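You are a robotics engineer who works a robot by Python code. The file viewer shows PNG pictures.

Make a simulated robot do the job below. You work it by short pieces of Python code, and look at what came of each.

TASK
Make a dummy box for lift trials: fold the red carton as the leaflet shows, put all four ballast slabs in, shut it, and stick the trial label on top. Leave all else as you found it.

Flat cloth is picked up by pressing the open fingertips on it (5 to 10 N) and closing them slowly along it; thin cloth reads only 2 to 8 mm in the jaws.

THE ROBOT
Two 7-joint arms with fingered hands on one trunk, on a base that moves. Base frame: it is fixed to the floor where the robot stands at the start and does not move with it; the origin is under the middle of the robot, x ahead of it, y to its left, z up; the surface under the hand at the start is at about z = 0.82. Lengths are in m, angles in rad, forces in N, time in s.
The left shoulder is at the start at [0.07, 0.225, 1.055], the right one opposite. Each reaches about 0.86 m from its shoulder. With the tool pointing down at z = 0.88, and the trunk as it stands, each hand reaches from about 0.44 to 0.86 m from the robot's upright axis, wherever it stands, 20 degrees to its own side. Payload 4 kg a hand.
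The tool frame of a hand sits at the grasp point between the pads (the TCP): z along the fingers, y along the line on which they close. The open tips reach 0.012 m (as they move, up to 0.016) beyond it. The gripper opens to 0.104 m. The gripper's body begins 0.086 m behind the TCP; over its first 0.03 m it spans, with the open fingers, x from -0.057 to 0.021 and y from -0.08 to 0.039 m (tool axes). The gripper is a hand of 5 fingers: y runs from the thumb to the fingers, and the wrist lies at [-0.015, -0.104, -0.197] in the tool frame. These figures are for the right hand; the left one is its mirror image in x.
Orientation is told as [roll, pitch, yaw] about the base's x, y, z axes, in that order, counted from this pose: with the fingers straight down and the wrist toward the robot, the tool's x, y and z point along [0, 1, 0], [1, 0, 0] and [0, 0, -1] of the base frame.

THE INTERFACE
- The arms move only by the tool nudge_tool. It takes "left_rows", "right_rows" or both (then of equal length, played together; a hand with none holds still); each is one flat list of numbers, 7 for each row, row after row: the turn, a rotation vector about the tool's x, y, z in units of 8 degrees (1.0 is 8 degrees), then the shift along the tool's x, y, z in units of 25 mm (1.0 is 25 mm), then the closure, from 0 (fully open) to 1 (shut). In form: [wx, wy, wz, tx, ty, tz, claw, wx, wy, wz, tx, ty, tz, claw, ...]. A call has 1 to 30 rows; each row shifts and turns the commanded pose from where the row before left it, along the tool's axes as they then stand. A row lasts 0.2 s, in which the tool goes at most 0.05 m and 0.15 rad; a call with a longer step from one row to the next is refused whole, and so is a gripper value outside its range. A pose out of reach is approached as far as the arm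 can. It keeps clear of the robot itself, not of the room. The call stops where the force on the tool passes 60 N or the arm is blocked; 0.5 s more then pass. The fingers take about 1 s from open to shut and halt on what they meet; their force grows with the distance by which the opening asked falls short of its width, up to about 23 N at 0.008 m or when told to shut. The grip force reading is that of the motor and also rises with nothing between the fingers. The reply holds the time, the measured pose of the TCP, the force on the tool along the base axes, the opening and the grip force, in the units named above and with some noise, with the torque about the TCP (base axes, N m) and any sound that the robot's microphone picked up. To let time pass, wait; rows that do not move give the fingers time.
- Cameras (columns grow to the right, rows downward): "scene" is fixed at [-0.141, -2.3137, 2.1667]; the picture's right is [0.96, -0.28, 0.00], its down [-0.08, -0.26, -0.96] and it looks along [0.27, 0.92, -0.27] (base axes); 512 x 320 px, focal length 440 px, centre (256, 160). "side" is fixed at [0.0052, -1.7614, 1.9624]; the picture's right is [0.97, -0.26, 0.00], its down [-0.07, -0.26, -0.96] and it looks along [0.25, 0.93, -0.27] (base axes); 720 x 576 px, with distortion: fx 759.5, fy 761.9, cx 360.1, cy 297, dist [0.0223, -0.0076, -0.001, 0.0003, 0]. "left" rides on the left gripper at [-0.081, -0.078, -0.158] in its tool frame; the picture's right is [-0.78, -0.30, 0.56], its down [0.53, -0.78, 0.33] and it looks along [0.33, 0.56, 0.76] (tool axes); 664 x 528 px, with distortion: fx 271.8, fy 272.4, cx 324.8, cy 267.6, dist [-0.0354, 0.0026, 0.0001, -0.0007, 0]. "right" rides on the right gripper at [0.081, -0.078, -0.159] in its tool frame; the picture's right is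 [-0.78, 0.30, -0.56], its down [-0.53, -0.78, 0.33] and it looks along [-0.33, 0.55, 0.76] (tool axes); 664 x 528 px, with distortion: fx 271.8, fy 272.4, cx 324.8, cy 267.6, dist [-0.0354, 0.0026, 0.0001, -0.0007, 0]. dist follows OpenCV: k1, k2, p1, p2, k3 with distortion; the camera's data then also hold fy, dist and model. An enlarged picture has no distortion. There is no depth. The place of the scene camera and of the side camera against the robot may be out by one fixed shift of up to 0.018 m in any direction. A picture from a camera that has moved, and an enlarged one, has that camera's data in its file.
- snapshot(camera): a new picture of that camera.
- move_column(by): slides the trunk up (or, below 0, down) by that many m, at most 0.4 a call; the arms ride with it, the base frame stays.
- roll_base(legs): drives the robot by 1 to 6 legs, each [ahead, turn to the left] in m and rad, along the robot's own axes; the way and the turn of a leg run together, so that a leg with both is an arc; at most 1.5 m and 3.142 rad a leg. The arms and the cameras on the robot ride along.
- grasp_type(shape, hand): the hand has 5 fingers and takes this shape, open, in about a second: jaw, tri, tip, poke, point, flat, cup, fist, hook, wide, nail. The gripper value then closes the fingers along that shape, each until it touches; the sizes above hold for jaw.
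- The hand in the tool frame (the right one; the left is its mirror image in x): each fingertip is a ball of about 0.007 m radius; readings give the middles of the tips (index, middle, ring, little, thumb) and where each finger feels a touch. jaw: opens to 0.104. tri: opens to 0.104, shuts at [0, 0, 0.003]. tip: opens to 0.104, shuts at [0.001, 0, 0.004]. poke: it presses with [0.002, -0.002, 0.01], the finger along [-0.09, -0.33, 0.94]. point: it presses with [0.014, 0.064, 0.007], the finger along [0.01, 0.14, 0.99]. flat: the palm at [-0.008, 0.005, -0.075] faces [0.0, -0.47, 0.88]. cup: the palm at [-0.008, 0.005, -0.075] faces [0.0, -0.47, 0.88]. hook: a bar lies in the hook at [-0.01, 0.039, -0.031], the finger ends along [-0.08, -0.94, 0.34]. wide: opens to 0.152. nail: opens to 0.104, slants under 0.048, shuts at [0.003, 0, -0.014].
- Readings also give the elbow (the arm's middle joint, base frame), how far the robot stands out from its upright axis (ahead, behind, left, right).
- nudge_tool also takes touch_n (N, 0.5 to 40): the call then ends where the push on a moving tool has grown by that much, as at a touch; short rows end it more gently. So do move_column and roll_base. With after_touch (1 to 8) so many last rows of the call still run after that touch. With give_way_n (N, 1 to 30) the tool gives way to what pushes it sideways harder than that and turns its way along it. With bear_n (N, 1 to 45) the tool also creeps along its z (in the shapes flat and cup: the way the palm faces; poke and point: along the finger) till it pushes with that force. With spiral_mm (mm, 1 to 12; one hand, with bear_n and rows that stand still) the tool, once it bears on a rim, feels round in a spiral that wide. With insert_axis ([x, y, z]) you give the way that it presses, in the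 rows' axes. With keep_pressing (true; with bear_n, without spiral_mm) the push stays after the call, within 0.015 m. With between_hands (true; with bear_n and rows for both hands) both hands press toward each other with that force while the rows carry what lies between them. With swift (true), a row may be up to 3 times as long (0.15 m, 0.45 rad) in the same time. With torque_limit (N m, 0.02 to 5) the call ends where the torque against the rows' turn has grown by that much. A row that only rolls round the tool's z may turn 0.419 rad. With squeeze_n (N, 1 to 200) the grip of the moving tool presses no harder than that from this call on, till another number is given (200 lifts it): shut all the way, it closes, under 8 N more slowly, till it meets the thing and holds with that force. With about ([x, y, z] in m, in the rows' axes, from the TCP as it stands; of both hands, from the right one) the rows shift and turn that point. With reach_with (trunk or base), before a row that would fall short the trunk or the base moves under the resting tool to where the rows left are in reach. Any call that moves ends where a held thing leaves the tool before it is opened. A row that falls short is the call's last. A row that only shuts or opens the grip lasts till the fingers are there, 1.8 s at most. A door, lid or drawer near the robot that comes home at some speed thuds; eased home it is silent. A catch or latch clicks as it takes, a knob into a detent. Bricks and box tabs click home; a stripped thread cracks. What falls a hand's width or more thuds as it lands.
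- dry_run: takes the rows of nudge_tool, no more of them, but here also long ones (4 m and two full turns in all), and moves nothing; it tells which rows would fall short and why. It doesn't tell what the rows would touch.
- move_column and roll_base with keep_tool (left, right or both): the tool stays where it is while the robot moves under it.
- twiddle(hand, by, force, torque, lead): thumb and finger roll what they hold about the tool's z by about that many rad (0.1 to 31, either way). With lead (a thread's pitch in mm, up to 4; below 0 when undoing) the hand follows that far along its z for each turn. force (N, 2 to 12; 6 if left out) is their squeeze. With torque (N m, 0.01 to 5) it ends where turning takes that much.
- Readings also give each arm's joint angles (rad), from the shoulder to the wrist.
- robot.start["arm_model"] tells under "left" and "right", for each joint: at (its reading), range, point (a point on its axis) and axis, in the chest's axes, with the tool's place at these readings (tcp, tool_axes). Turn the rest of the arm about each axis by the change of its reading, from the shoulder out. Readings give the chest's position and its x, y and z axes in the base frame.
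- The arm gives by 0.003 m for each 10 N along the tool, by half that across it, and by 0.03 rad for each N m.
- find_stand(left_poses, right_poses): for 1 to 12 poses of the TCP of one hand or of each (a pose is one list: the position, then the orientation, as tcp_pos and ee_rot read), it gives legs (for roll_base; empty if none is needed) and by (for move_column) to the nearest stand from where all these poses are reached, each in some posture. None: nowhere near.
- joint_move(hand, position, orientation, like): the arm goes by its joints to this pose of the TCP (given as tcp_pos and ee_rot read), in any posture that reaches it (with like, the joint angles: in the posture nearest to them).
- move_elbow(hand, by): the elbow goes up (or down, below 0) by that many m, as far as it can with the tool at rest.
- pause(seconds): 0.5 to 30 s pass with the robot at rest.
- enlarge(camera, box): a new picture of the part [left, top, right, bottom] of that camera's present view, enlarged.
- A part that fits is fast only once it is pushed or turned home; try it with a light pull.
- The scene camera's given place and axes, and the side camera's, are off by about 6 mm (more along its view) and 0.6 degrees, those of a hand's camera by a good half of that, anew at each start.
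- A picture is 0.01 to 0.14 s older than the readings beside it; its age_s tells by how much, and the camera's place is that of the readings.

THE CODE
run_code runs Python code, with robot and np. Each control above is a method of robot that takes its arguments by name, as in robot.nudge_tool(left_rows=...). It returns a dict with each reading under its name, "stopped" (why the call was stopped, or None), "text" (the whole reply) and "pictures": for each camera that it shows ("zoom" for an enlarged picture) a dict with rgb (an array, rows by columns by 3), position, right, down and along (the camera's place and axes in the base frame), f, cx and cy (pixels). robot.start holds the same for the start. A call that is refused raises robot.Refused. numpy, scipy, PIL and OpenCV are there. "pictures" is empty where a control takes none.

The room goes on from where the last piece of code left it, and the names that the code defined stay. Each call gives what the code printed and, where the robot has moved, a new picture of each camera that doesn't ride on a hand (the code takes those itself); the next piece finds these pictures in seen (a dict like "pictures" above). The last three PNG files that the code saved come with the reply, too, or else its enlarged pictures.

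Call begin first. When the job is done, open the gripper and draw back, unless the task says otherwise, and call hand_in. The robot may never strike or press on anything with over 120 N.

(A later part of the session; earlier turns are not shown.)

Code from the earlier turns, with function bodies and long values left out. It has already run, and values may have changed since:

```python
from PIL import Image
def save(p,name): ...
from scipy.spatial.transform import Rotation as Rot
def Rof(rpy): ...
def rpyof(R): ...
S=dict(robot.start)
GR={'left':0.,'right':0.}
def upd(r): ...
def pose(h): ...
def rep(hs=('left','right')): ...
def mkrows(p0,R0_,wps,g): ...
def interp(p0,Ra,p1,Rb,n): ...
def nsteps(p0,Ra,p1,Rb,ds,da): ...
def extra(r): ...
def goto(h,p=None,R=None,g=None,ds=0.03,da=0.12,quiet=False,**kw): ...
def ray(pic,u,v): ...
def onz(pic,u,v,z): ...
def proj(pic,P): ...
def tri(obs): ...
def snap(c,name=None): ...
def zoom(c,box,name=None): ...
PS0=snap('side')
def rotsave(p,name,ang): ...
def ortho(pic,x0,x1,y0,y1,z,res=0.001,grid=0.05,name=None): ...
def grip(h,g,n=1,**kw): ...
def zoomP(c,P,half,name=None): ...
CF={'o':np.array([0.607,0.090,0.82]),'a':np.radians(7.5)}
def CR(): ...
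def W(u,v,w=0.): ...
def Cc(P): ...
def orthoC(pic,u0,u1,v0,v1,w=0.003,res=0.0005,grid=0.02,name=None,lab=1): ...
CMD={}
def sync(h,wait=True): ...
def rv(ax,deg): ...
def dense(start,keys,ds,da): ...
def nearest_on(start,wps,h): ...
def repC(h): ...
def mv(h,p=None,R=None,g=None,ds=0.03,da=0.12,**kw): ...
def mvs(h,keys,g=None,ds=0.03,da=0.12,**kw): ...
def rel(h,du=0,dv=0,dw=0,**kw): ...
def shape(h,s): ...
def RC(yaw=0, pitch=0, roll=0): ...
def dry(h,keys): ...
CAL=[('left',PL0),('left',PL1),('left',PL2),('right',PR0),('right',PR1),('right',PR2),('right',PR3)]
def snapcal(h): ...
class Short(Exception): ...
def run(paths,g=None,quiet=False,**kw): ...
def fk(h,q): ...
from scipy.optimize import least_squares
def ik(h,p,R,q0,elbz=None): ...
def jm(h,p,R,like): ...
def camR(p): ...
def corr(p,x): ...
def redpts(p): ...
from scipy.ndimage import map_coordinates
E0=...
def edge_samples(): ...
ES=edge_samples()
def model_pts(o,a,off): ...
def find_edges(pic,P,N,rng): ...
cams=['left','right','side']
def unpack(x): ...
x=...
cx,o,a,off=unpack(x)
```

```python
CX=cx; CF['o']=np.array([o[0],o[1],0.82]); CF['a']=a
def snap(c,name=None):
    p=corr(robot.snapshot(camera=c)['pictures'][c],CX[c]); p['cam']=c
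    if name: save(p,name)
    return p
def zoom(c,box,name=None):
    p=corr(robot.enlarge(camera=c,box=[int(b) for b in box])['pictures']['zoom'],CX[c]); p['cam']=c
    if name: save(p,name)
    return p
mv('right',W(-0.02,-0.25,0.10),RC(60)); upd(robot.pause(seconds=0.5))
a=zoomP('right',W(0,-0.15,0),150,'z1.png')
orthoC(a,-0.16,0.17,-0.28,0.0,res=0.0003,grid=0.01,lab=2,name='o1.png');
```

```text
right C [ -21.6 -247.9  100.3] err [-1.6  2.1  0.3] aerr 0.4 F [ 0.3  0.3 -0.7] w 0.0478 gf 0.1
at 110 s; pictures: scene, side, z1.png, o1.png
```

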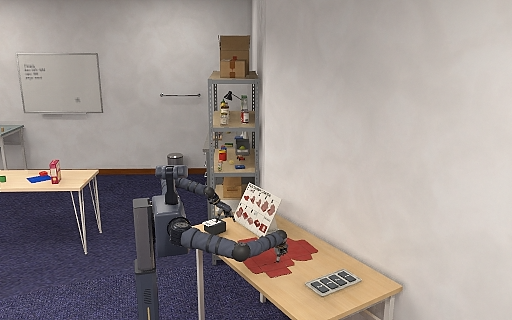

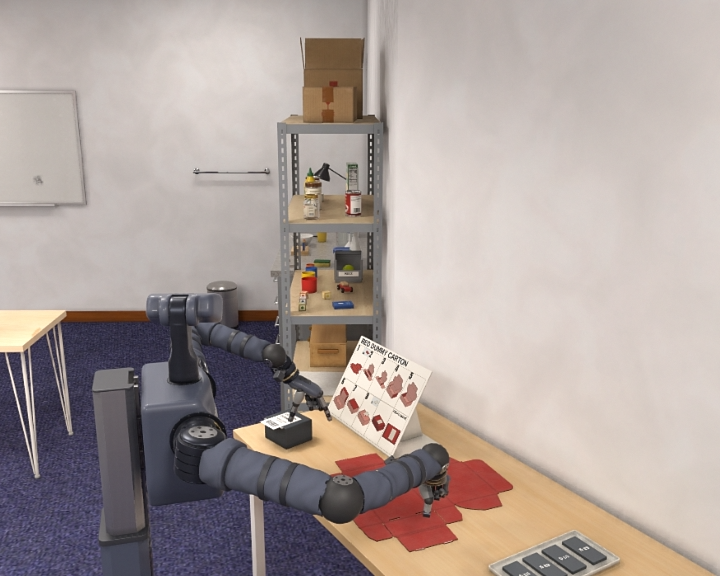

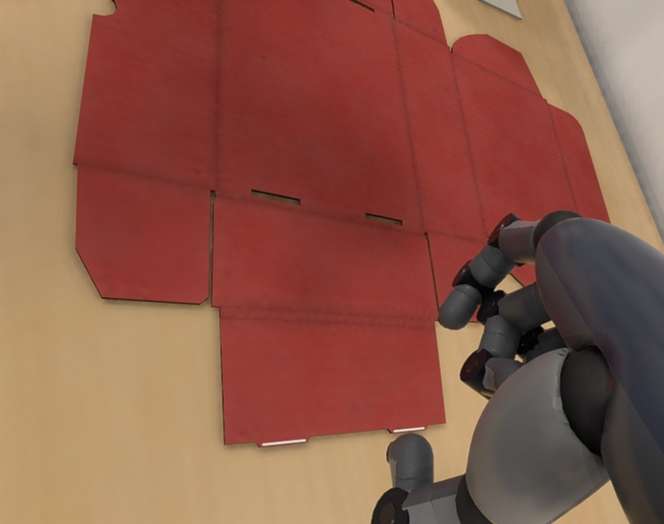

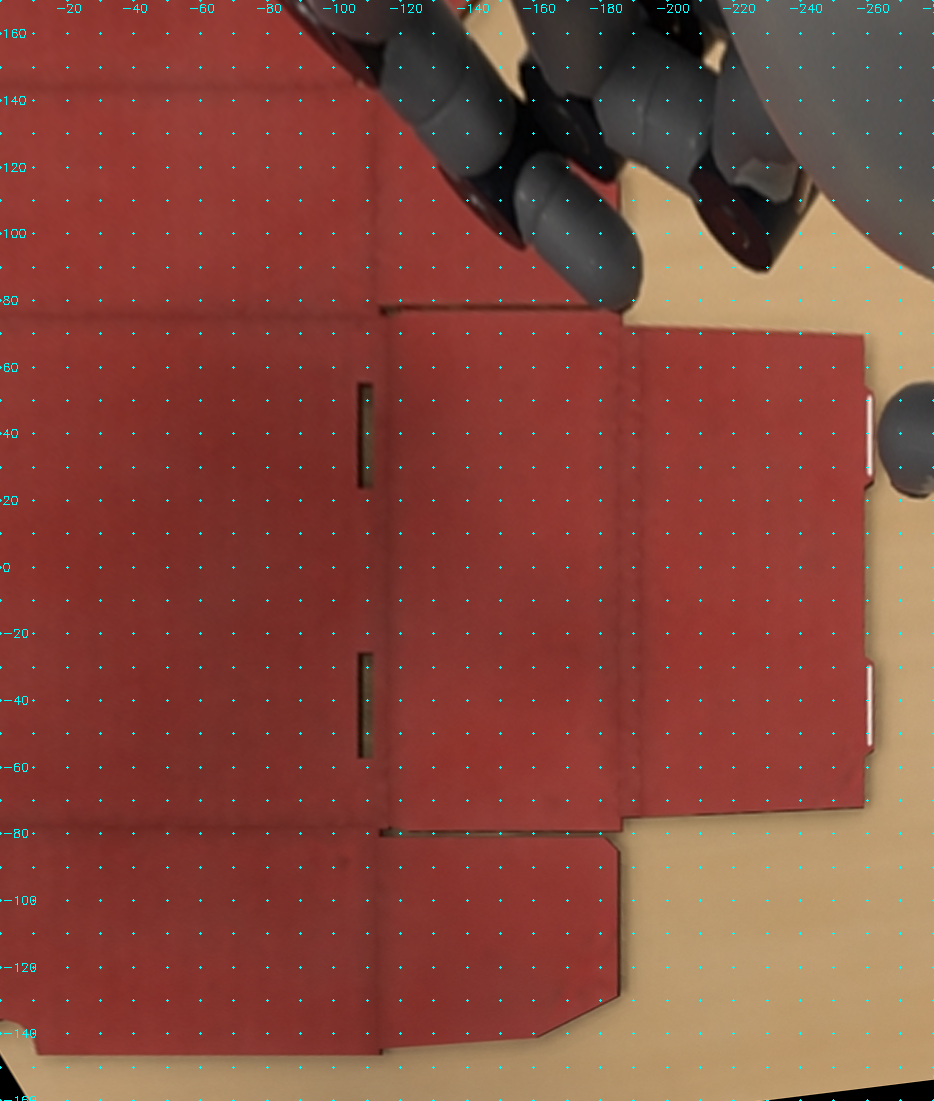

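```python
mv('right',W(-0.12,-0.30,0.12),RC(20,7),quiet=True)
mv('left',W(0.0,0.05,0.10),RC(-90),g=0.25,quiet=True)
mv('left',W(0.0,0.05,0.03),RC(-90))
mv('left',W(0.0,0.05,0.0),RC(-90),ds=0.003,touch_n=3)
print(S['left_fingertips'])
def bear(h,n,rows=3,**kw):
    r=run({h:[CMD[h]]*rows},bear_n=n,quiet=True,**kw)
    p,R=pose(h); z=CMD[h][1][:,2]
    CMD[h]=(CMD[h][0]+z*((p-CMD[h][0])@z+0.0003*n),CMD[h][1])
    repC(h); print('   ',extra(r)); return r
bear('left',8)
```

```text
left C [ 0.5 48.6 30.1] err [ 0.5 -1.4  0.1] aerr 0.5 F [-0.1  0.2  0.1] w 0.0779 gf 0.0
left C [ 0.1 48.7 12.9] err [ 0.1 -1.3  0.1] aerr 0.4 F [-0.4  0.6  1.3] w 0.0779 gf 0.1
    left_touch: [-, -, -, -, [-0.0039, -0.0518, 0.0117]] | stopped in row 8 (left hand): the force on the tool changed by as much as was asked; ~
[[0.0, 0.0462, 0.0037], [0.0084, -0.0044, -0.047], [0.0255, -0.0071, -0.0545], [0.0368, -0.0075, -0.0623], [0.0001, -0.0471, 0.0036]]
left C [ 0.  48.4 15.1] err [ 0.  -1.6  2.4] aerr 0.6 F [-0.8  1.3  9.7] w 0.0737 gf 9.9
    left_mean force: [-0.15, -0.63, 6.45] | left_touch: [[-0.0041, 0.0381, 0.0134], -, -, -, [-0.004, -0.0452, 0.0119]] | right_mean force: [0.28, -0.12, 0.23] | left joints allow a turn about the tool's z of: [1.047, -2.967]
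at 121 s; pictures: scene, side
```

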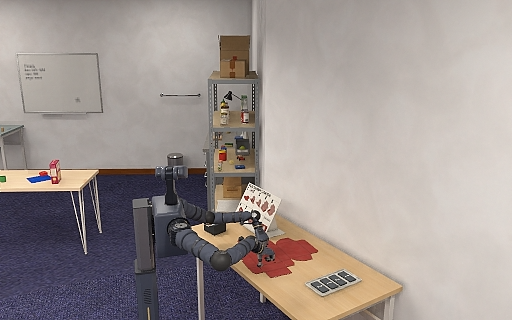

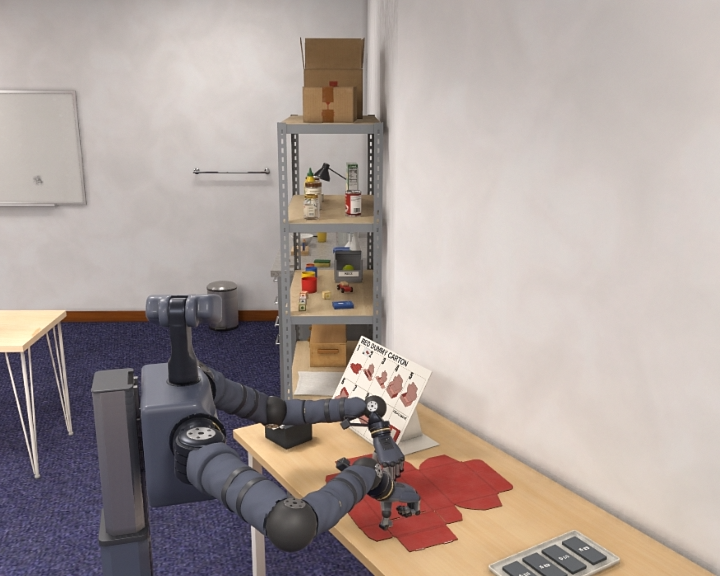

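```python
wps=dense(CMD['left'],[(CMD['left'][0]+CR()@np.array([0,-0.07,0]),CMD['left'][1])],0.005,0.1)
r=run({'left':wps},bear_n=7,keep_pressing=True)
print(S['left_fingertips'])
a=snap('left','l.png')
def fit_pose(pics,rngs=(12,6,3),mask=None):
    y=np.array([CF['o'][0],CF['o'][1],CF['a']])
    for rng in rngs:
        P,N=model_pts(y[:2],y[2],off)
        OB=[find_edges(p,P,N,rng) for p in pics]
        if mask is not None: OB=[ob[mask(ES[ob[:,0].astype(int)])] for ob in OB]
        def f(y):
            P,N=model_pts(y[:2],y[2],off)
            return np.concatenate([((proj(p,P[ob[:,0].astype(int)])-ob[:,1:3])*ob[:,3:5]).sum(1)*ob[:,5] for p,ob in zip(pics,OB) if len(ob)])
        s=least_squares(f,y,loss='soft_l1',x_scale=.003); y=s.x
    print('fit',[len(o) for o in OB],np.sqrt(np.mean(s.fun**2)).round(2),'shift',(Cc([y[0],y[1],.82])*1000).round(1),'rot',np.degrees(y[2]-CF['a']).round(2))
    CF['o']=np.array([y[0],y[1],.82]);CF['a']=y[2]
CF['o']=W(0,-0.068)
fit_pose([a,snap('right'),snap('side')]); print(CF)
```

```text
left C [ -0.3 -20.9  14.5] err [-0.3 -0.9  1.8] aerr 0.8 F [0.  3.1 6.6] w 0.0771 gf 0.7
    left_still pressing with: 7 | left_touch: [[-0.0044, 0.0473, 0.0118], -, -, -, [-0.0041, -0.0528, 0.0115]]
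[[0.0003, 0.0425, 0.0053], [0.0091, -0.0038, -0.049], [0.0253, -0.0073, -0.056], [0.0367, -0.008, -0.0631], [-0.0003, -0.0469, 0.0028]]
fit [79, 149, 152] 0.42 shift [ 0.2 68.2  0. ] rot -0.08
{'o': array([0.6066, 0.0942, 0.82  ]), 'a': np.float64(0.13845537332398986)}
at 124 s; pictures: scene, side, l.png
```

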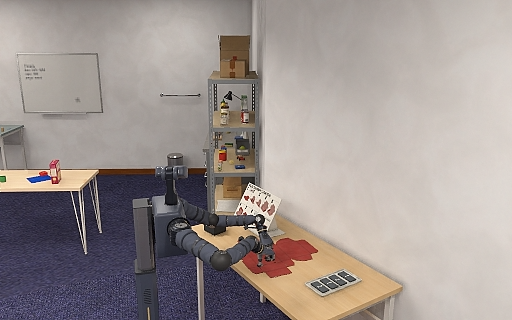

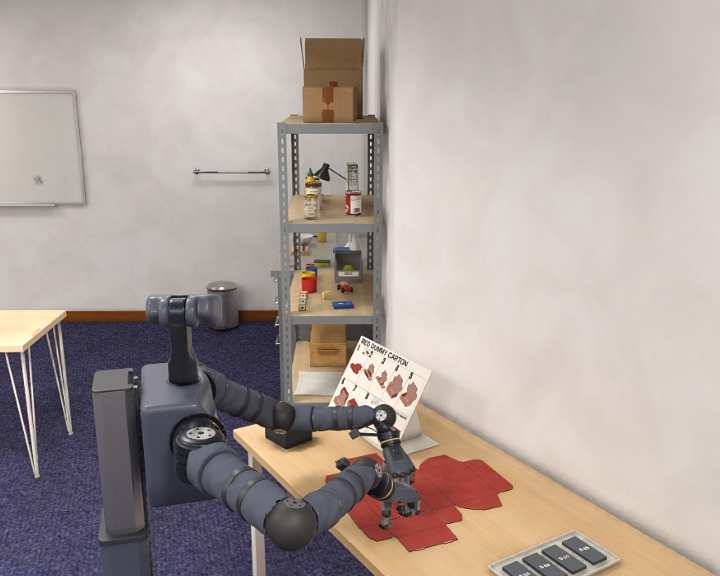

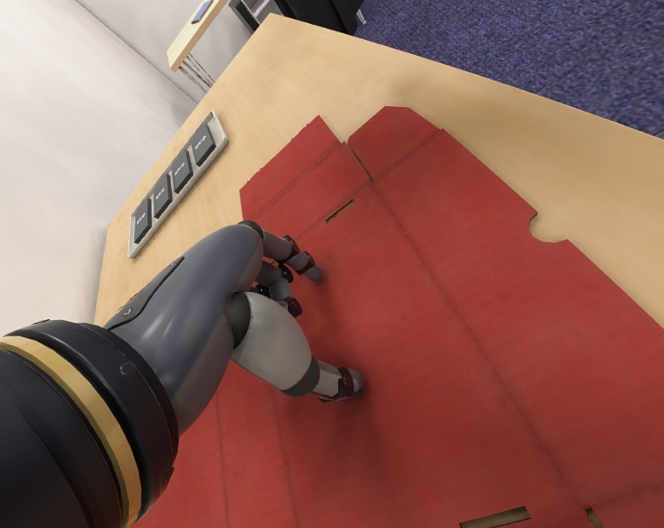

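```python
rel('left',dw=0.03,quiet=True); sync('left')
mv('left',W(0.0,0.05,0.035),RC(-90),g=0.0,quiet=True); grip('left',0.0)
mv('left',W(0.0,0.05,0.0),RC(-90),ds=0.003,touch_n=3)
wps=[CMD['left']]*4+dense(CMD['left'],[(CMD['left'][0]+CR()@np.array([0,-0.07,0]),CMD['left'][1])],0.005,0.1)
r=run({'left':wps},bear_n=7,keep_pressing=True)
print(S['left_fingertips'])
a=snap('left','l.png')
```

```text
left C [  0.5 -22.6  24.4] err [ 0.7 -2.4 -0.3] aerr 0.4 F [-0.2  0.2 -0.5] w 0.0761 gf 0.1
    stopped in row 2 (left hand): the held thing left the tool; the commanded pose is now the measured one
Traceback (most recent call last):
  File "code22", line 1, in <module>
    rel('left',dw=0.03,quiet=True); sync('left')
    ~~~^^^^^^^^^^^^^^^^^^^^^^^^^^^
  File "code11", line 50, in rel
    def rel(h,du=0,dv=0,dw=0,**kw): return mv(h,CMD[h][0]+CR()@np.array([du,dv,dw]),**kw)
                                           ~~^^^^^^^^^^^^^^^^^^^^^^^^^^^^^^^^^^^^^^^^^^^^
  File "code11", line 47, in mv
    return run({h:dense(CMD[h],[(p,R)],ds,da)},g={h:GR[h] if g is None else g},**kw)
  File "code15", line 20, in run
    if bad: raise Short(r['stopped'] or 'short')
            ^^^^^^^^^^^^^^^^^^^^^^^^^^^^^^^^^^^^
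Short: stopped in row 2 (left hand): the held thing left the tool; the commanded pose is now the measured one
at 125 s; pictures: scene, side
```

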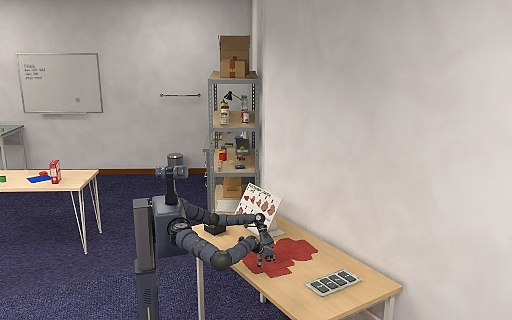

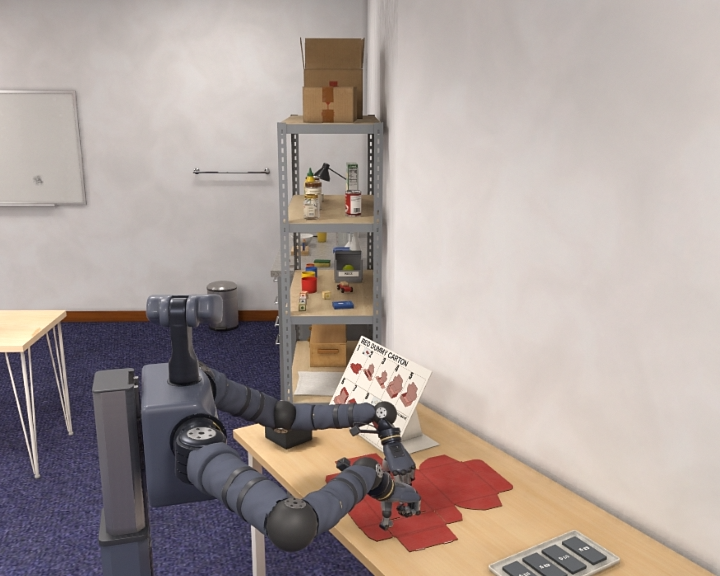

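```python
def run(paths,g=None,quiet=False,cont=True,**kw):
    n=max(len(v) for v in paths.values()); g=g or {}
    paths={h:list(v)+[v[-1]]*(n-len(v)) for h,v in paths.items()}
    gs={h:(list(g[h]) if hasattr(g.get(h),'__len__') else [g.get(h,GR[h])]*n) for h in paths}
    i=0
    while i<n:
        args={h+'_rows':mkrows(*CMD[h],paths[h][i:i+30],gs[h][i:i+30]) for h in paths}
        r=upd(robot.nudge_tool(**args,**kw))
        short='out of reach' in r['text'] or 'short by' in r['text']
        st=r['stopped'] or ''
        for h in paths:
            GR[h]=gs[h][i:i+30][-1]
            if 'now the measured one' in st: CMD[h]=pose(h)
            elif st or short: CMD[h]=nearest_on(CMD[h],paths[h][i:i+30],h)
            else: CMD[h]=paths[h][i:i+30][-1]
        if 'held thing left' in st and cont:
            print('   (held thing left; going on)')
            h=list(paths)[0]
            d=[np.linalg.norm(w[0]-CMD[h][0])+0.1*Rot.from_matrix(w[1].T@CMD[h][1]).magnitude() for w in paths[h][i:i+30]]
            i+=int(np.argmin(d)); r['stopped']=None; continue
        if st or short: break
        i+=30
    bad=short or (r['stopped'] and 'touch_n' not in kw and 'torque_limit' not in kw)
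    if not quiet or bad:
        for h in paths: repC(h)
        ex=[e for e in extra(r).split(' | ') if 'joints allow' not in e]
        if ex: print('   ',' | '.join(ex).replace('the commanded pose now lies on the row\'s line, as far along as the tool got','~'))
    if bad: raise Short(r['stopped'] or 'short')
    return r
print(S['left_elbow'],S['right_elbow'])
sync('left')
mv('left',W(0.0,0.05,0.035),RC(-90),g=0.0,quiet=True); grip('left',0.0)
mv('left',W(0.0,0.05,0.0),RC(-90),ds=0.003,touch_n=3)
wps=[CMD['left']]*4+dense(CMD['left'],[(CMD['left'][0]+CR()@np.array([0,-0.07,0]),CMD['left'][1])],0.005,0.1)
r=run({'left':wps},bear_n=7,keep_pressing=True)
print(S['left_fingertips'])
a=snap('left','l.png')
```

```text
[0.3323, 0.3179, 1.0029] [0.2174, -0.5204, 1.1657]
left C [-0.6 49.5 11.8] err [-0.6 -0.5  0.1] aerr 0.3 F [-0.6 -0.6  1.5] w 0.1041 gf 0.1
    left_touch: [-, -, -, -, [0.0004, -0.0599, 0.0075]] | stopped in row 10 (left hand): the force on the tool changed by as much as was asked; ~
left C [ -0.7 -19.3  12.2] err [-0.7  0.7  0.5] aerr 0.7 F [0.5 2.8 6.5] w 0.0872 gf 0.0
    left_still pressing with: 7 | left_touch: [[-0.0031, 0.0563, 0.01], -, -, -, [-0.0015, -0.0555, 0.0091]]
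[[-0.0003, 0.0517, 0.004], [0.009, -0.0038, -0.0471], [0.0252, -0.0073, -0.0552], [0.0376, -0.0081, -0.0623], [-0.0014, -0.0559, 0.0011]]
at 134 s; pictures: scene, side, l.png
```

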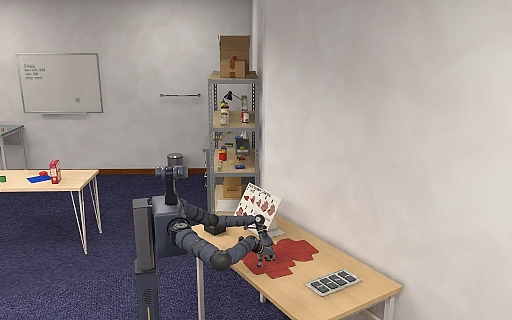

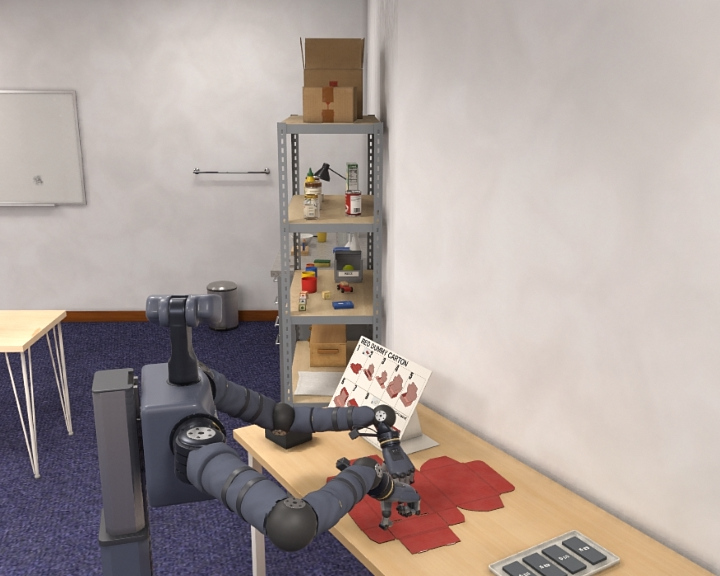

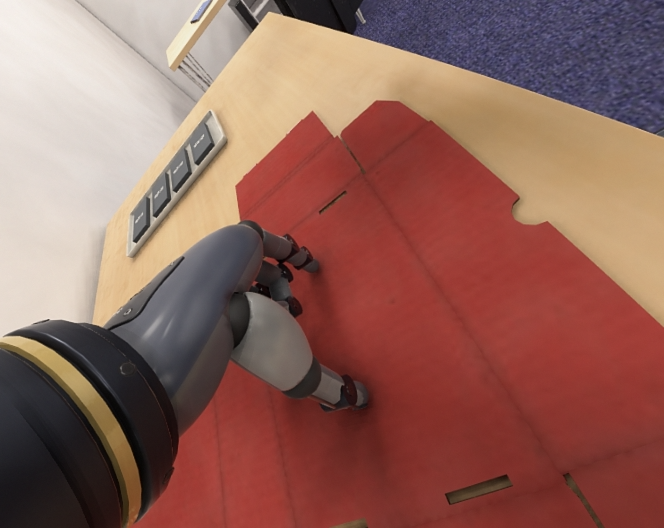

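```python
rel('left',dw=0.03,quiet=True); sync('left'); grip('left',0.0)
mv('left',W(0.015,0.04,0.035),RC(-90),quiet=True); upd(robot.pause(seconds=0.5))
fit_pose([snap('left'),snap('right'),snap('side')],rngs=(20,12,6,3))
mv('left',W(0.015,0.05,0.03),RC(-90),quiet=True)
mv('left',W(0.015,0.05,0.0),RC(-90),ds=0.003,touch_n=3)
bear('left',8,keep_pressing=True)
NT=np.array([-0.0026,-0.0267,-0.006])   # thumb nail front (right hand)
NI=np.array([0.0045,0.028,-0.0057])     # index nail front
def at(pt,P,R): return np.asarray(P)-R@np.asarray(pt)
R=RC(0,6)
mv('right',at(NT,W(-0.158,-0.12,0.06),R),R,quiet=True)
mv('right',at(NT,W(-0.158,-0.07,0.015),R),R)
mv('right',at(NT,W(-0.158,-0.07,-0.01),R),R,ds=0.002,touch_n=2)
a=zoomP('right',W(-0.146,-0.07,0.003),45,'z1.png');a=zoomP('side',W(-0.146,-0.07,0.003),40,'z2.png');a=zoomP('left',W(-0.146,-0.07,0.003),45,'z3.png')
```

```text
fit [112, 167, 161] 0.64 shift [ 0.4 -9.2  0. ] rot 0.38
left C [14.  50.3 10.5] err [-1.   0.3 -0.1] aerr 0.1 F [ 0.5 -1.1  0.8] w 0.0983 gf 0.0
    left_touch: [[-0.0004, 0.0586, 0.0094], -, -, -, [-0.0009, -0.0602, 0.0089]] | stopped in row 9 (left hand): the force on the tool changed by as much as was asked; ~
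left C [15.6 49.2 10.5] err [ 0.6 -0.8  2.4] aerr 0.2 F [0.4 1.2 6.8] w 0.0918 gf 0.0
    left_mean force: [0.34, 0.58, 4.96] | left_still pressing with: 8 | left_touch: [[-0.0008, 0.0596, 0.0077], -, -, -, [-0.0009, -0.0603, 0.0067]] | right_mean force: [-0.15, -0.16, 0.09] | left joints allow a turn about the tool's z of: [0.698, -3.142]
right C [-133.5  -66.9   11.4] err [-2.7  0.5 -0.4] aerr 0.6 F [-0.5  0.1 -0.3] w 0.0478 gf 0.1
    left_still pressing with: 8 | left_touch: [[-0.003, 0.0581, 0.0087], -, -, -, [-0.002, -0.061, 0.0081]]
right C [-134.4  -66.8   -3.2] err [-3.6  0.6 -0. ] aerr 0.3 F [-0.  -0.2 -0.8] w 0.0478 gf 0.0
    left_still pressing with: 8 | left_touch: [[-0.0028, 0.0558, 0.01], -, -, -, [-0.0027, -0.0612, 0.0078]] | stopped in row 10 (right hand): the force on the tool changed by as much as was asked; ~
at 152 s; pictures: scene, side, z1.png, z2.png, z3.png
```

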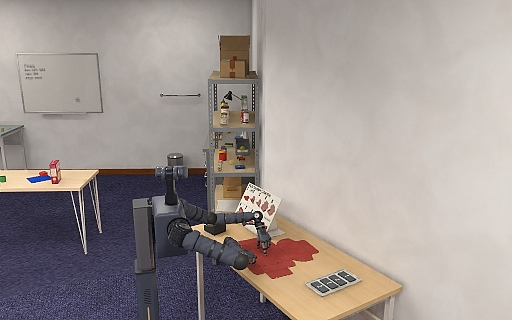

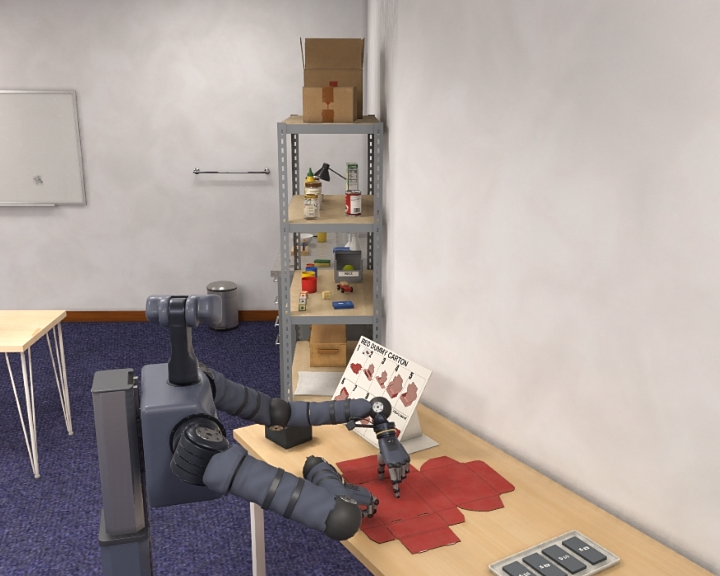

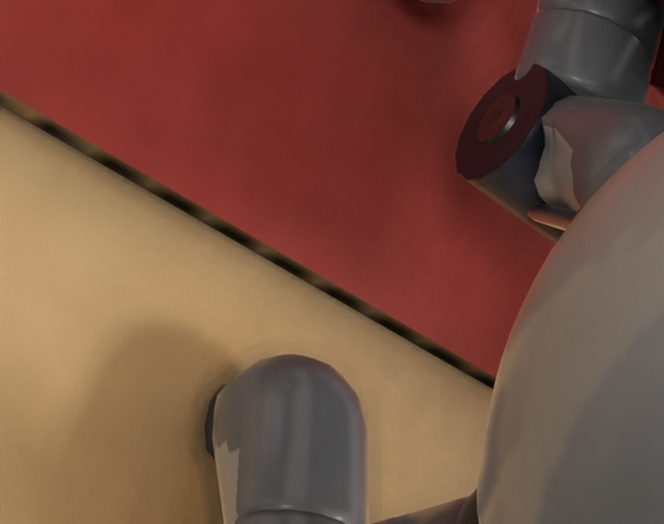

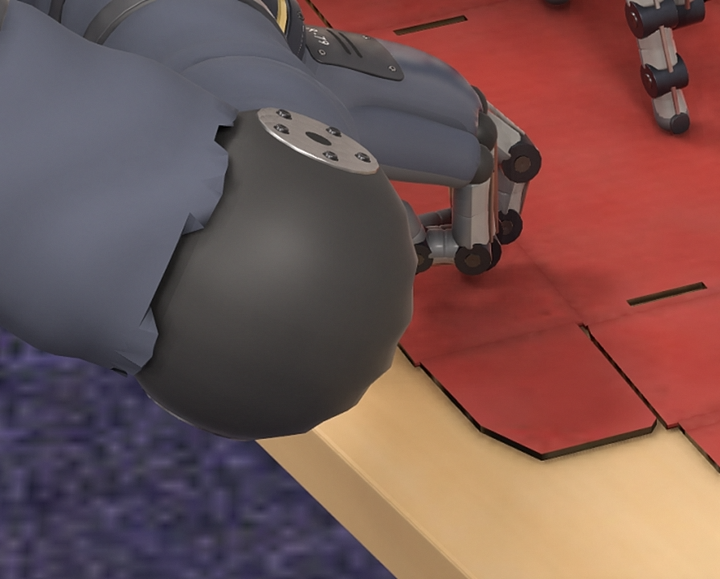

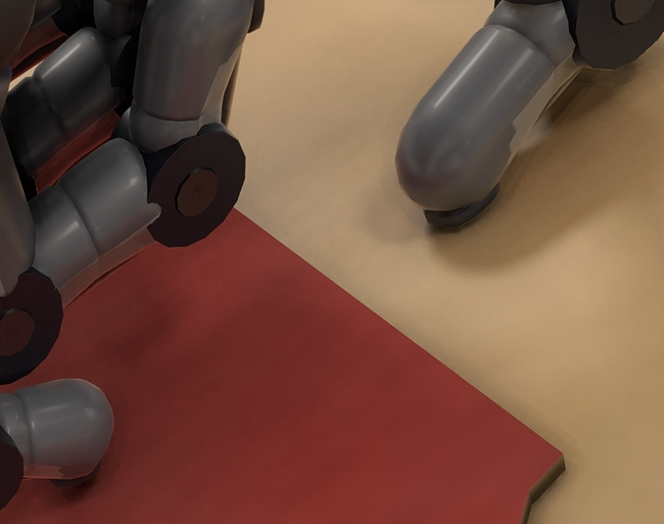

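```python
def tipC(h,pt): p,R=pose(h); return (Cc(p+R@np.asarray(pt))*1000).round(1)
def touchC(h):
    t=[l for l in S['text'].split('\n') if l.startswith(h+'_touch')]; return t[0] if t else '-'
def mF(h,sec=0.5):
    upd(robot.pause(seconds=sec)); return (np.array(S[h+'_mean force'])@CR()).round(2)
rel('right',dw=-0.001,quiet=True)
rel('right',du=0.010,ds=0.003,quiet=True); print(tipC('right',NT),mF('right'),touchC('right'))
ims=[]
for i in range(6):
    rel('right',du=0.002,ds=0.001,quiet=True); F=mF('right'); print(tipC('right',NT),F,touchC('right'),S['right_width'])
    ims.append(zoomP('right',W(-0.146,-0.07,0.003),44)['rgb'][100:450,100:560])
    if abs(F[0])>6: break
while len(ims)<6: ims.append(ims[-1]*0)
Image.fromarray(np.vstack([np.hstack(ims[:3]),np.hstack(ims[3:])])).save('z1.png')
a=zoomP('left',W(-0.146,-0.07,0.003),45,'z3.png')
```

```text
[-149.5  -69.2    0.3] [0.16 0.46 1.43] right_touch: [-, -, -, -, [-0.0034, -0.0339, -0.007]]
[-148.3  -69.8    0.1] [-0.7  -0.93  2.27] right_touch: [-, -, -, -, [-0.002, -0.0319, -0.0067]] 0.0477
[-148.   -69.9    0. ] [-1.    0.84  1.83] right_touch: [-, -, -, -, [-0.0015, -0.0297, -0.0067]] 0.048
[-146.6  -69.6    0.9] [-3.8  -0.02  2.32] right_touch: [-, -, -, -, [-0.0016, -0.0264, -0.0077]] 0.0476
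[-145.1  -71.1   -0.5] [-3.91 -1.08  2.66] right_touch: [-, -, -, -, [-0.001, -0.027, -0.0072]] 0.0477
[-143.3  -71.4   -0.8] [-5.35 -1.53  2.63] right_touch: [-, -, -, -, [-0.001, -0.0272, -0.0065]] 0.0474
[-141.1  -71.3   -0.3] [-5.51 -1.22  2.03] right_touch: [-, -, -, -, [-0.0008, -0.0273, -0.0068]] 0.0471
at 172 s; pictures: scene, side, z1.png, z3.png
```

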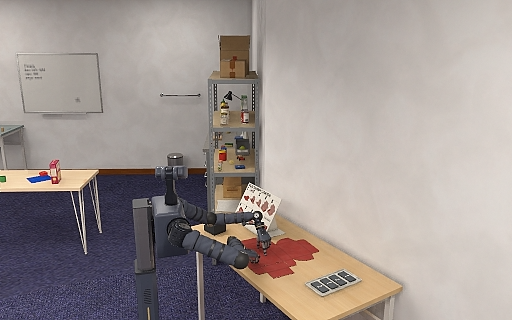

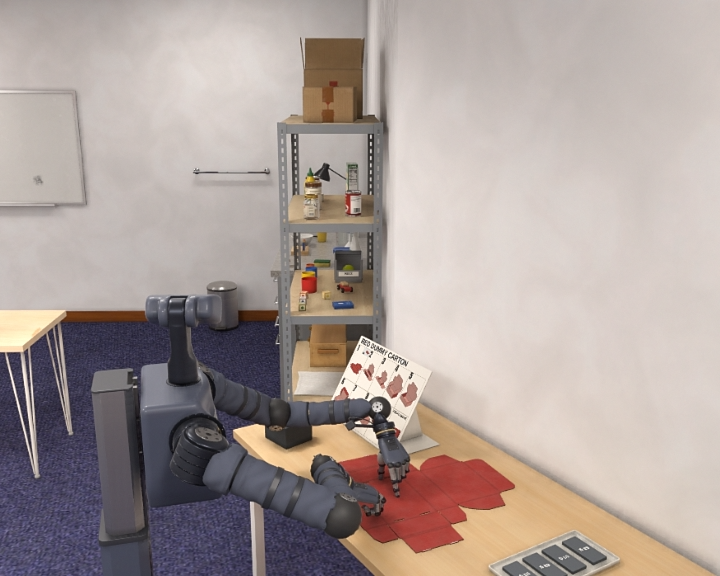

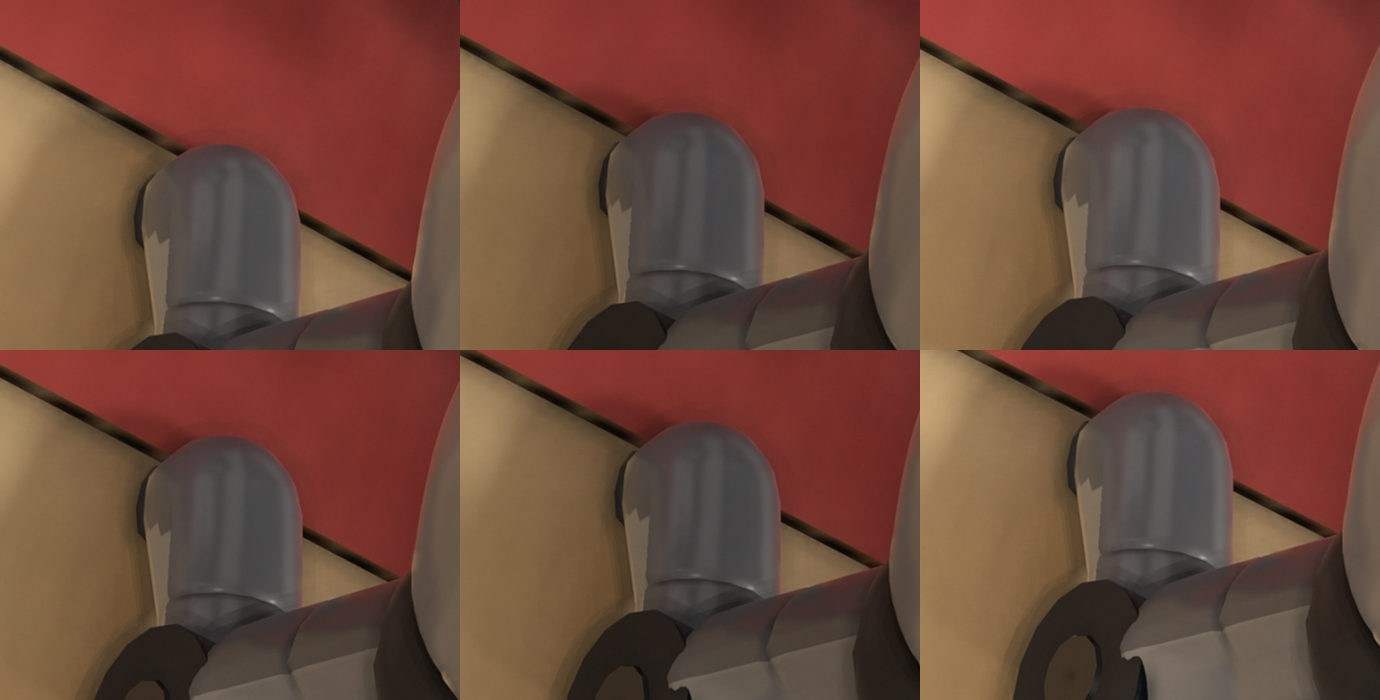

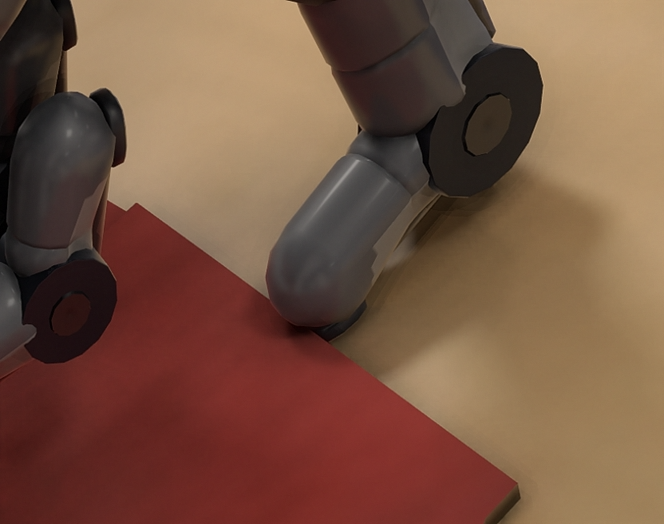

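```python
ims=[]
for i in range(3):
    rel('right',du=0.0005*(i+1),dw=0.005,ds=0.001,quiet=True); F=mF('right'); print(tipC('right',NT),F,touchC('right'),S['right_width'])
    ims.append(zoomP('left',W(-0.14,-0.08,0.008),50)['rgb'])
Image.fromarray(np.hstack(ims)).save('z1.png')
a=snap('left','l.png')
```

```text
[-138.5  -71.     2.9] [-3.2  -0.88 -0.82] right_touch: [-, -, -, -, [-0.0028, -0.0269, -0.0064]] 0.0479
[-137.1  -70.5    9.1] [0.24 0.   0.02] - 0.047
[-135.1  -69.7   13.7] [-0.13  0.45  0.1 ] - 0.047
at 184 s; pictures: scene, side, z1.png, l.png
```

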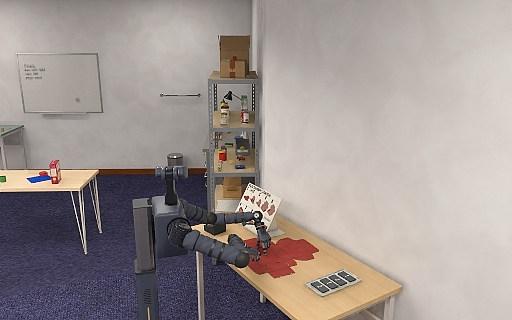

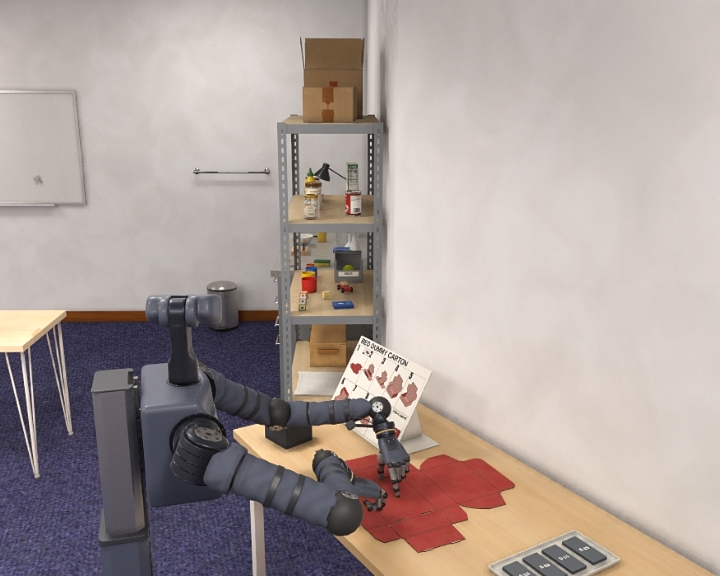

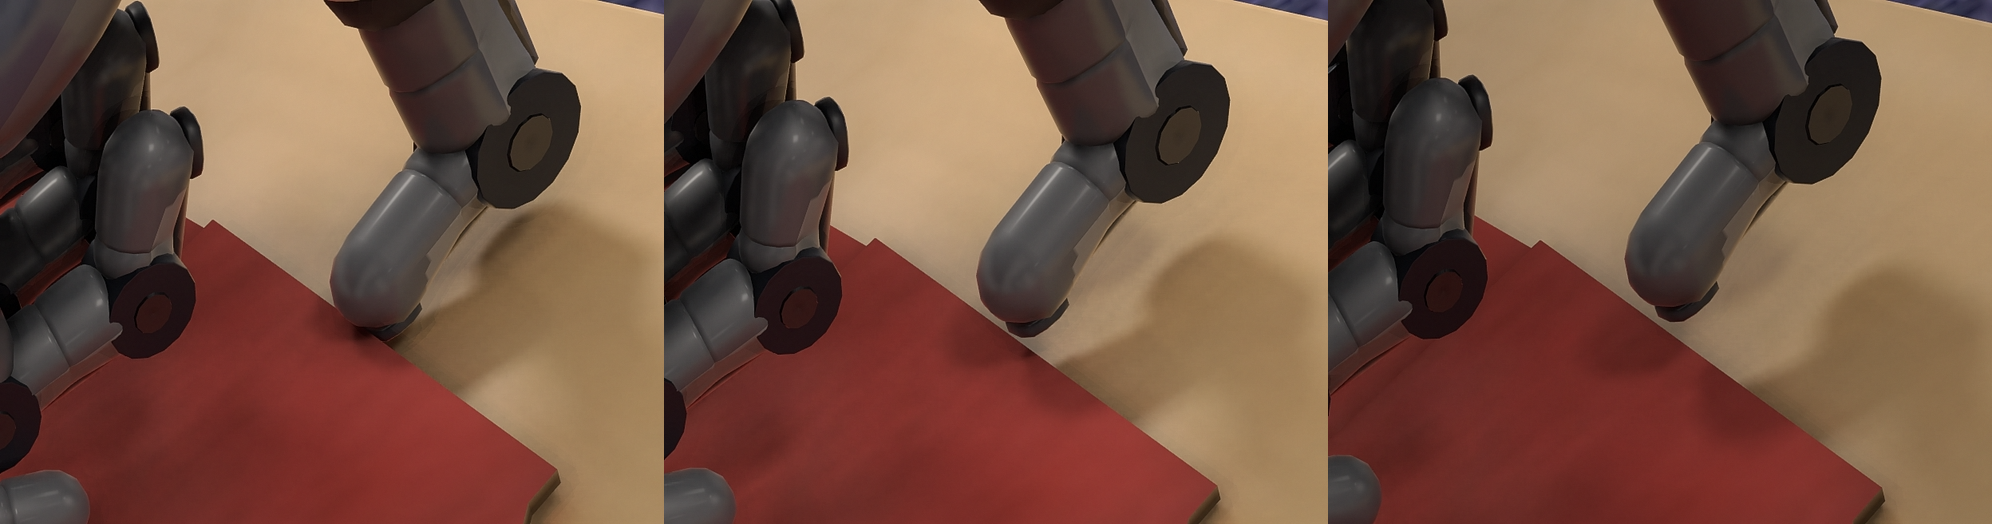

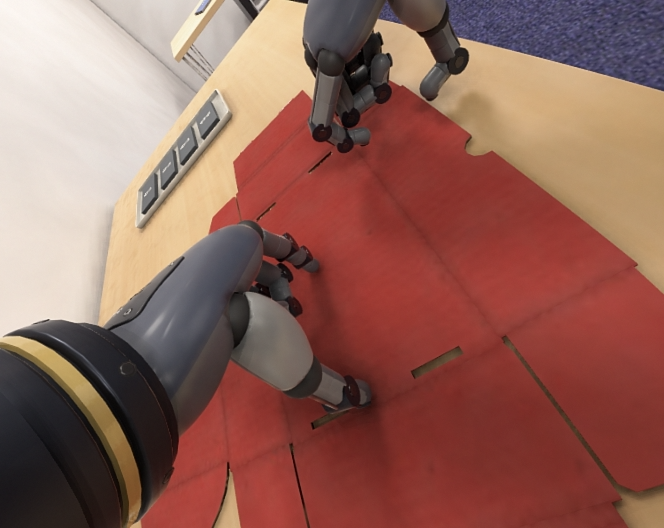

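```python
mv('right',W(-0.15,-0.12,0.10),RC(0,6),quiet=True); mv('right',W(-0.12,-0.30,0.14),RC(20,6),quiet=True)
rel('left',dw=0.05,quiet=True); sync('left')
shape('left','wide'); print(S['left_fingertips'])
upd(robot.pause(seconds=0.5))
a=snap('left');b=snap('right')
fit_pose([a,b,snap('side')],rngs=(20,12,6,3))
orthoC(a,-0.30,0.1,-0.45,0.2,w=0,res=0.0007,name='o1.png');
mv('left',W(0.03,0.0,0.04),RC(-90),quiet=True)
mv('left',W(0.03,0.0,-0.02),RC(-90),ds=0.003,touch_n=3)
bear('left',5); print(S['left_fingertips'])
```

```text
[[-0.0065, 0.0816, -0.0118], [0.0115, 0.0775, -0.0096], [0.0284, 0.0738, -0.0121], [0.0467, 0.0681, -0.0275], [-0.0006, -0.0831, -0.0151]]
fit [111, 161, 153] 0.71 shift [ 5.9 -0.6  0. ] rot 2.21
left C [30.3 -0.3 -5.2] err [ 0.3 -0.3 -0.1] aerr 0.6 F [-0.8  0.8  1.6] w 0.152 gf 0.1
    left_touch: [-, [0.0082, 0.0881, -0.0071], -, -, [0.0006, -0.0842, -0.0081]] | stopped in row 18 (left hand): the force on the tool changed by as much as was asked; ~
left C [30.6 -0.5 -5.1] err [ 0.6 -0.5  1.5] aerr 0.9 F [0.6 1.1 3.8] w 0.152 gf 0.1
    left_mean force: [-0.62, 0.81, 4.08] | left_touch: [-, [0.0084, 0.0881, -0.0059], -, -, [0.0002, -0.0838, -0.0085]] | right_mean force: [0.2, 0.41, 0.2] | left joints allow a turn about the tool's z of: [0.349, -2.967]
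[[-0.0059, 0.0827, -0.0143], [0.0109, 0.0832, -0.0135], [0.0282, 0.083, -0.0166], [0.0462, 0.0778, -0.0379], [-0.0005, -0.0843, -0.0148]]
at 200 s; pictures: scene, side, o1.png
```

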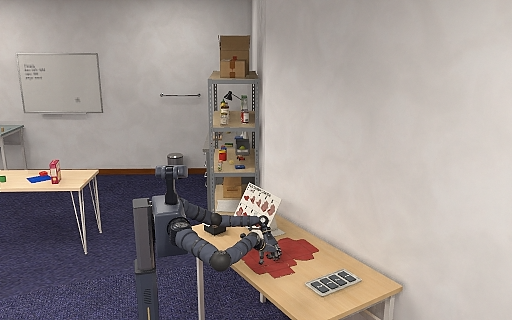

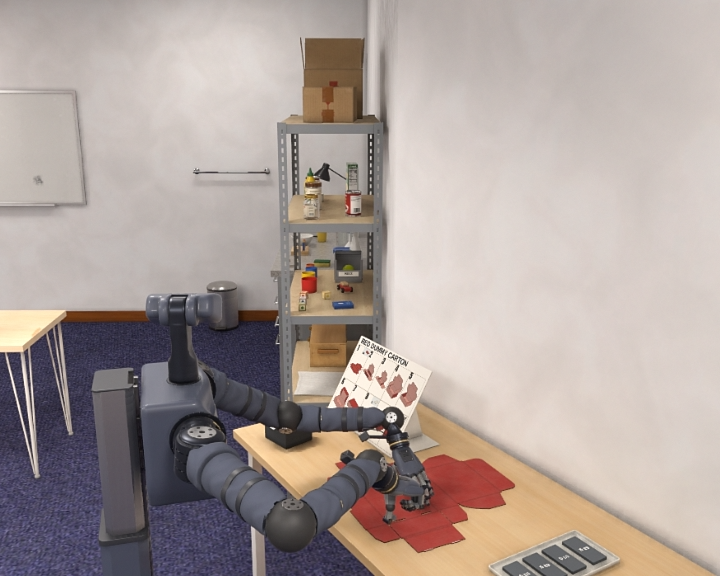

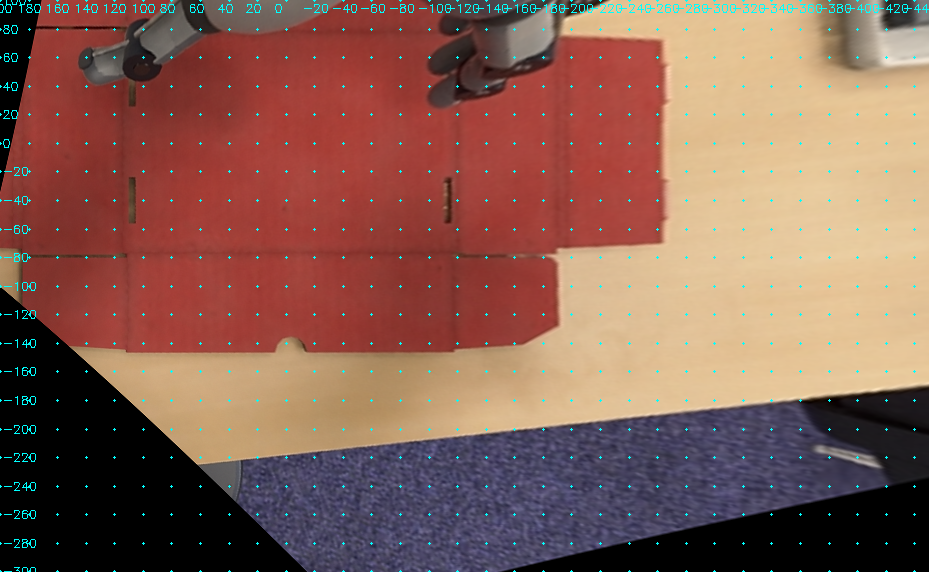

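```python
wps=dense(CMD['left'],[(CMD['left'][0]+CR()@np.array([-0.04,-0.03,0]),CMD['left'][1])],0.005,0.1)
r=run({'left':wps},bear_n=5,keep_pressing=True)
a=snap('left','l.png')
CF['o']=W(-0.03,-0.02)
fit_pose([a,snap('right'),snap('side')],rngs=(30,20,12,6,3))
orthoC(a,-0.30,0.1,-0.45,0.2,w=0.003,res=0.0007,name='o1.png');
```

```text
left C [ -7.3 -29.8  -4.3] err [2.7 0.2 2.3] aerr 0.6 F [1.1 1.8 4.5] w 0.1516 gf 0.2
    left_still pressing with: 5 | left_touch: [-, [0.0079, 0.0862, -0.006], -, -, [0.0002, -0.0843, -0.0078]]
fit [77, 170, 156] 0.5 shift [22.8 10.3  0. ] rot 0.36
at 203 s; pictures: scene, side, l.png, o1.png
```

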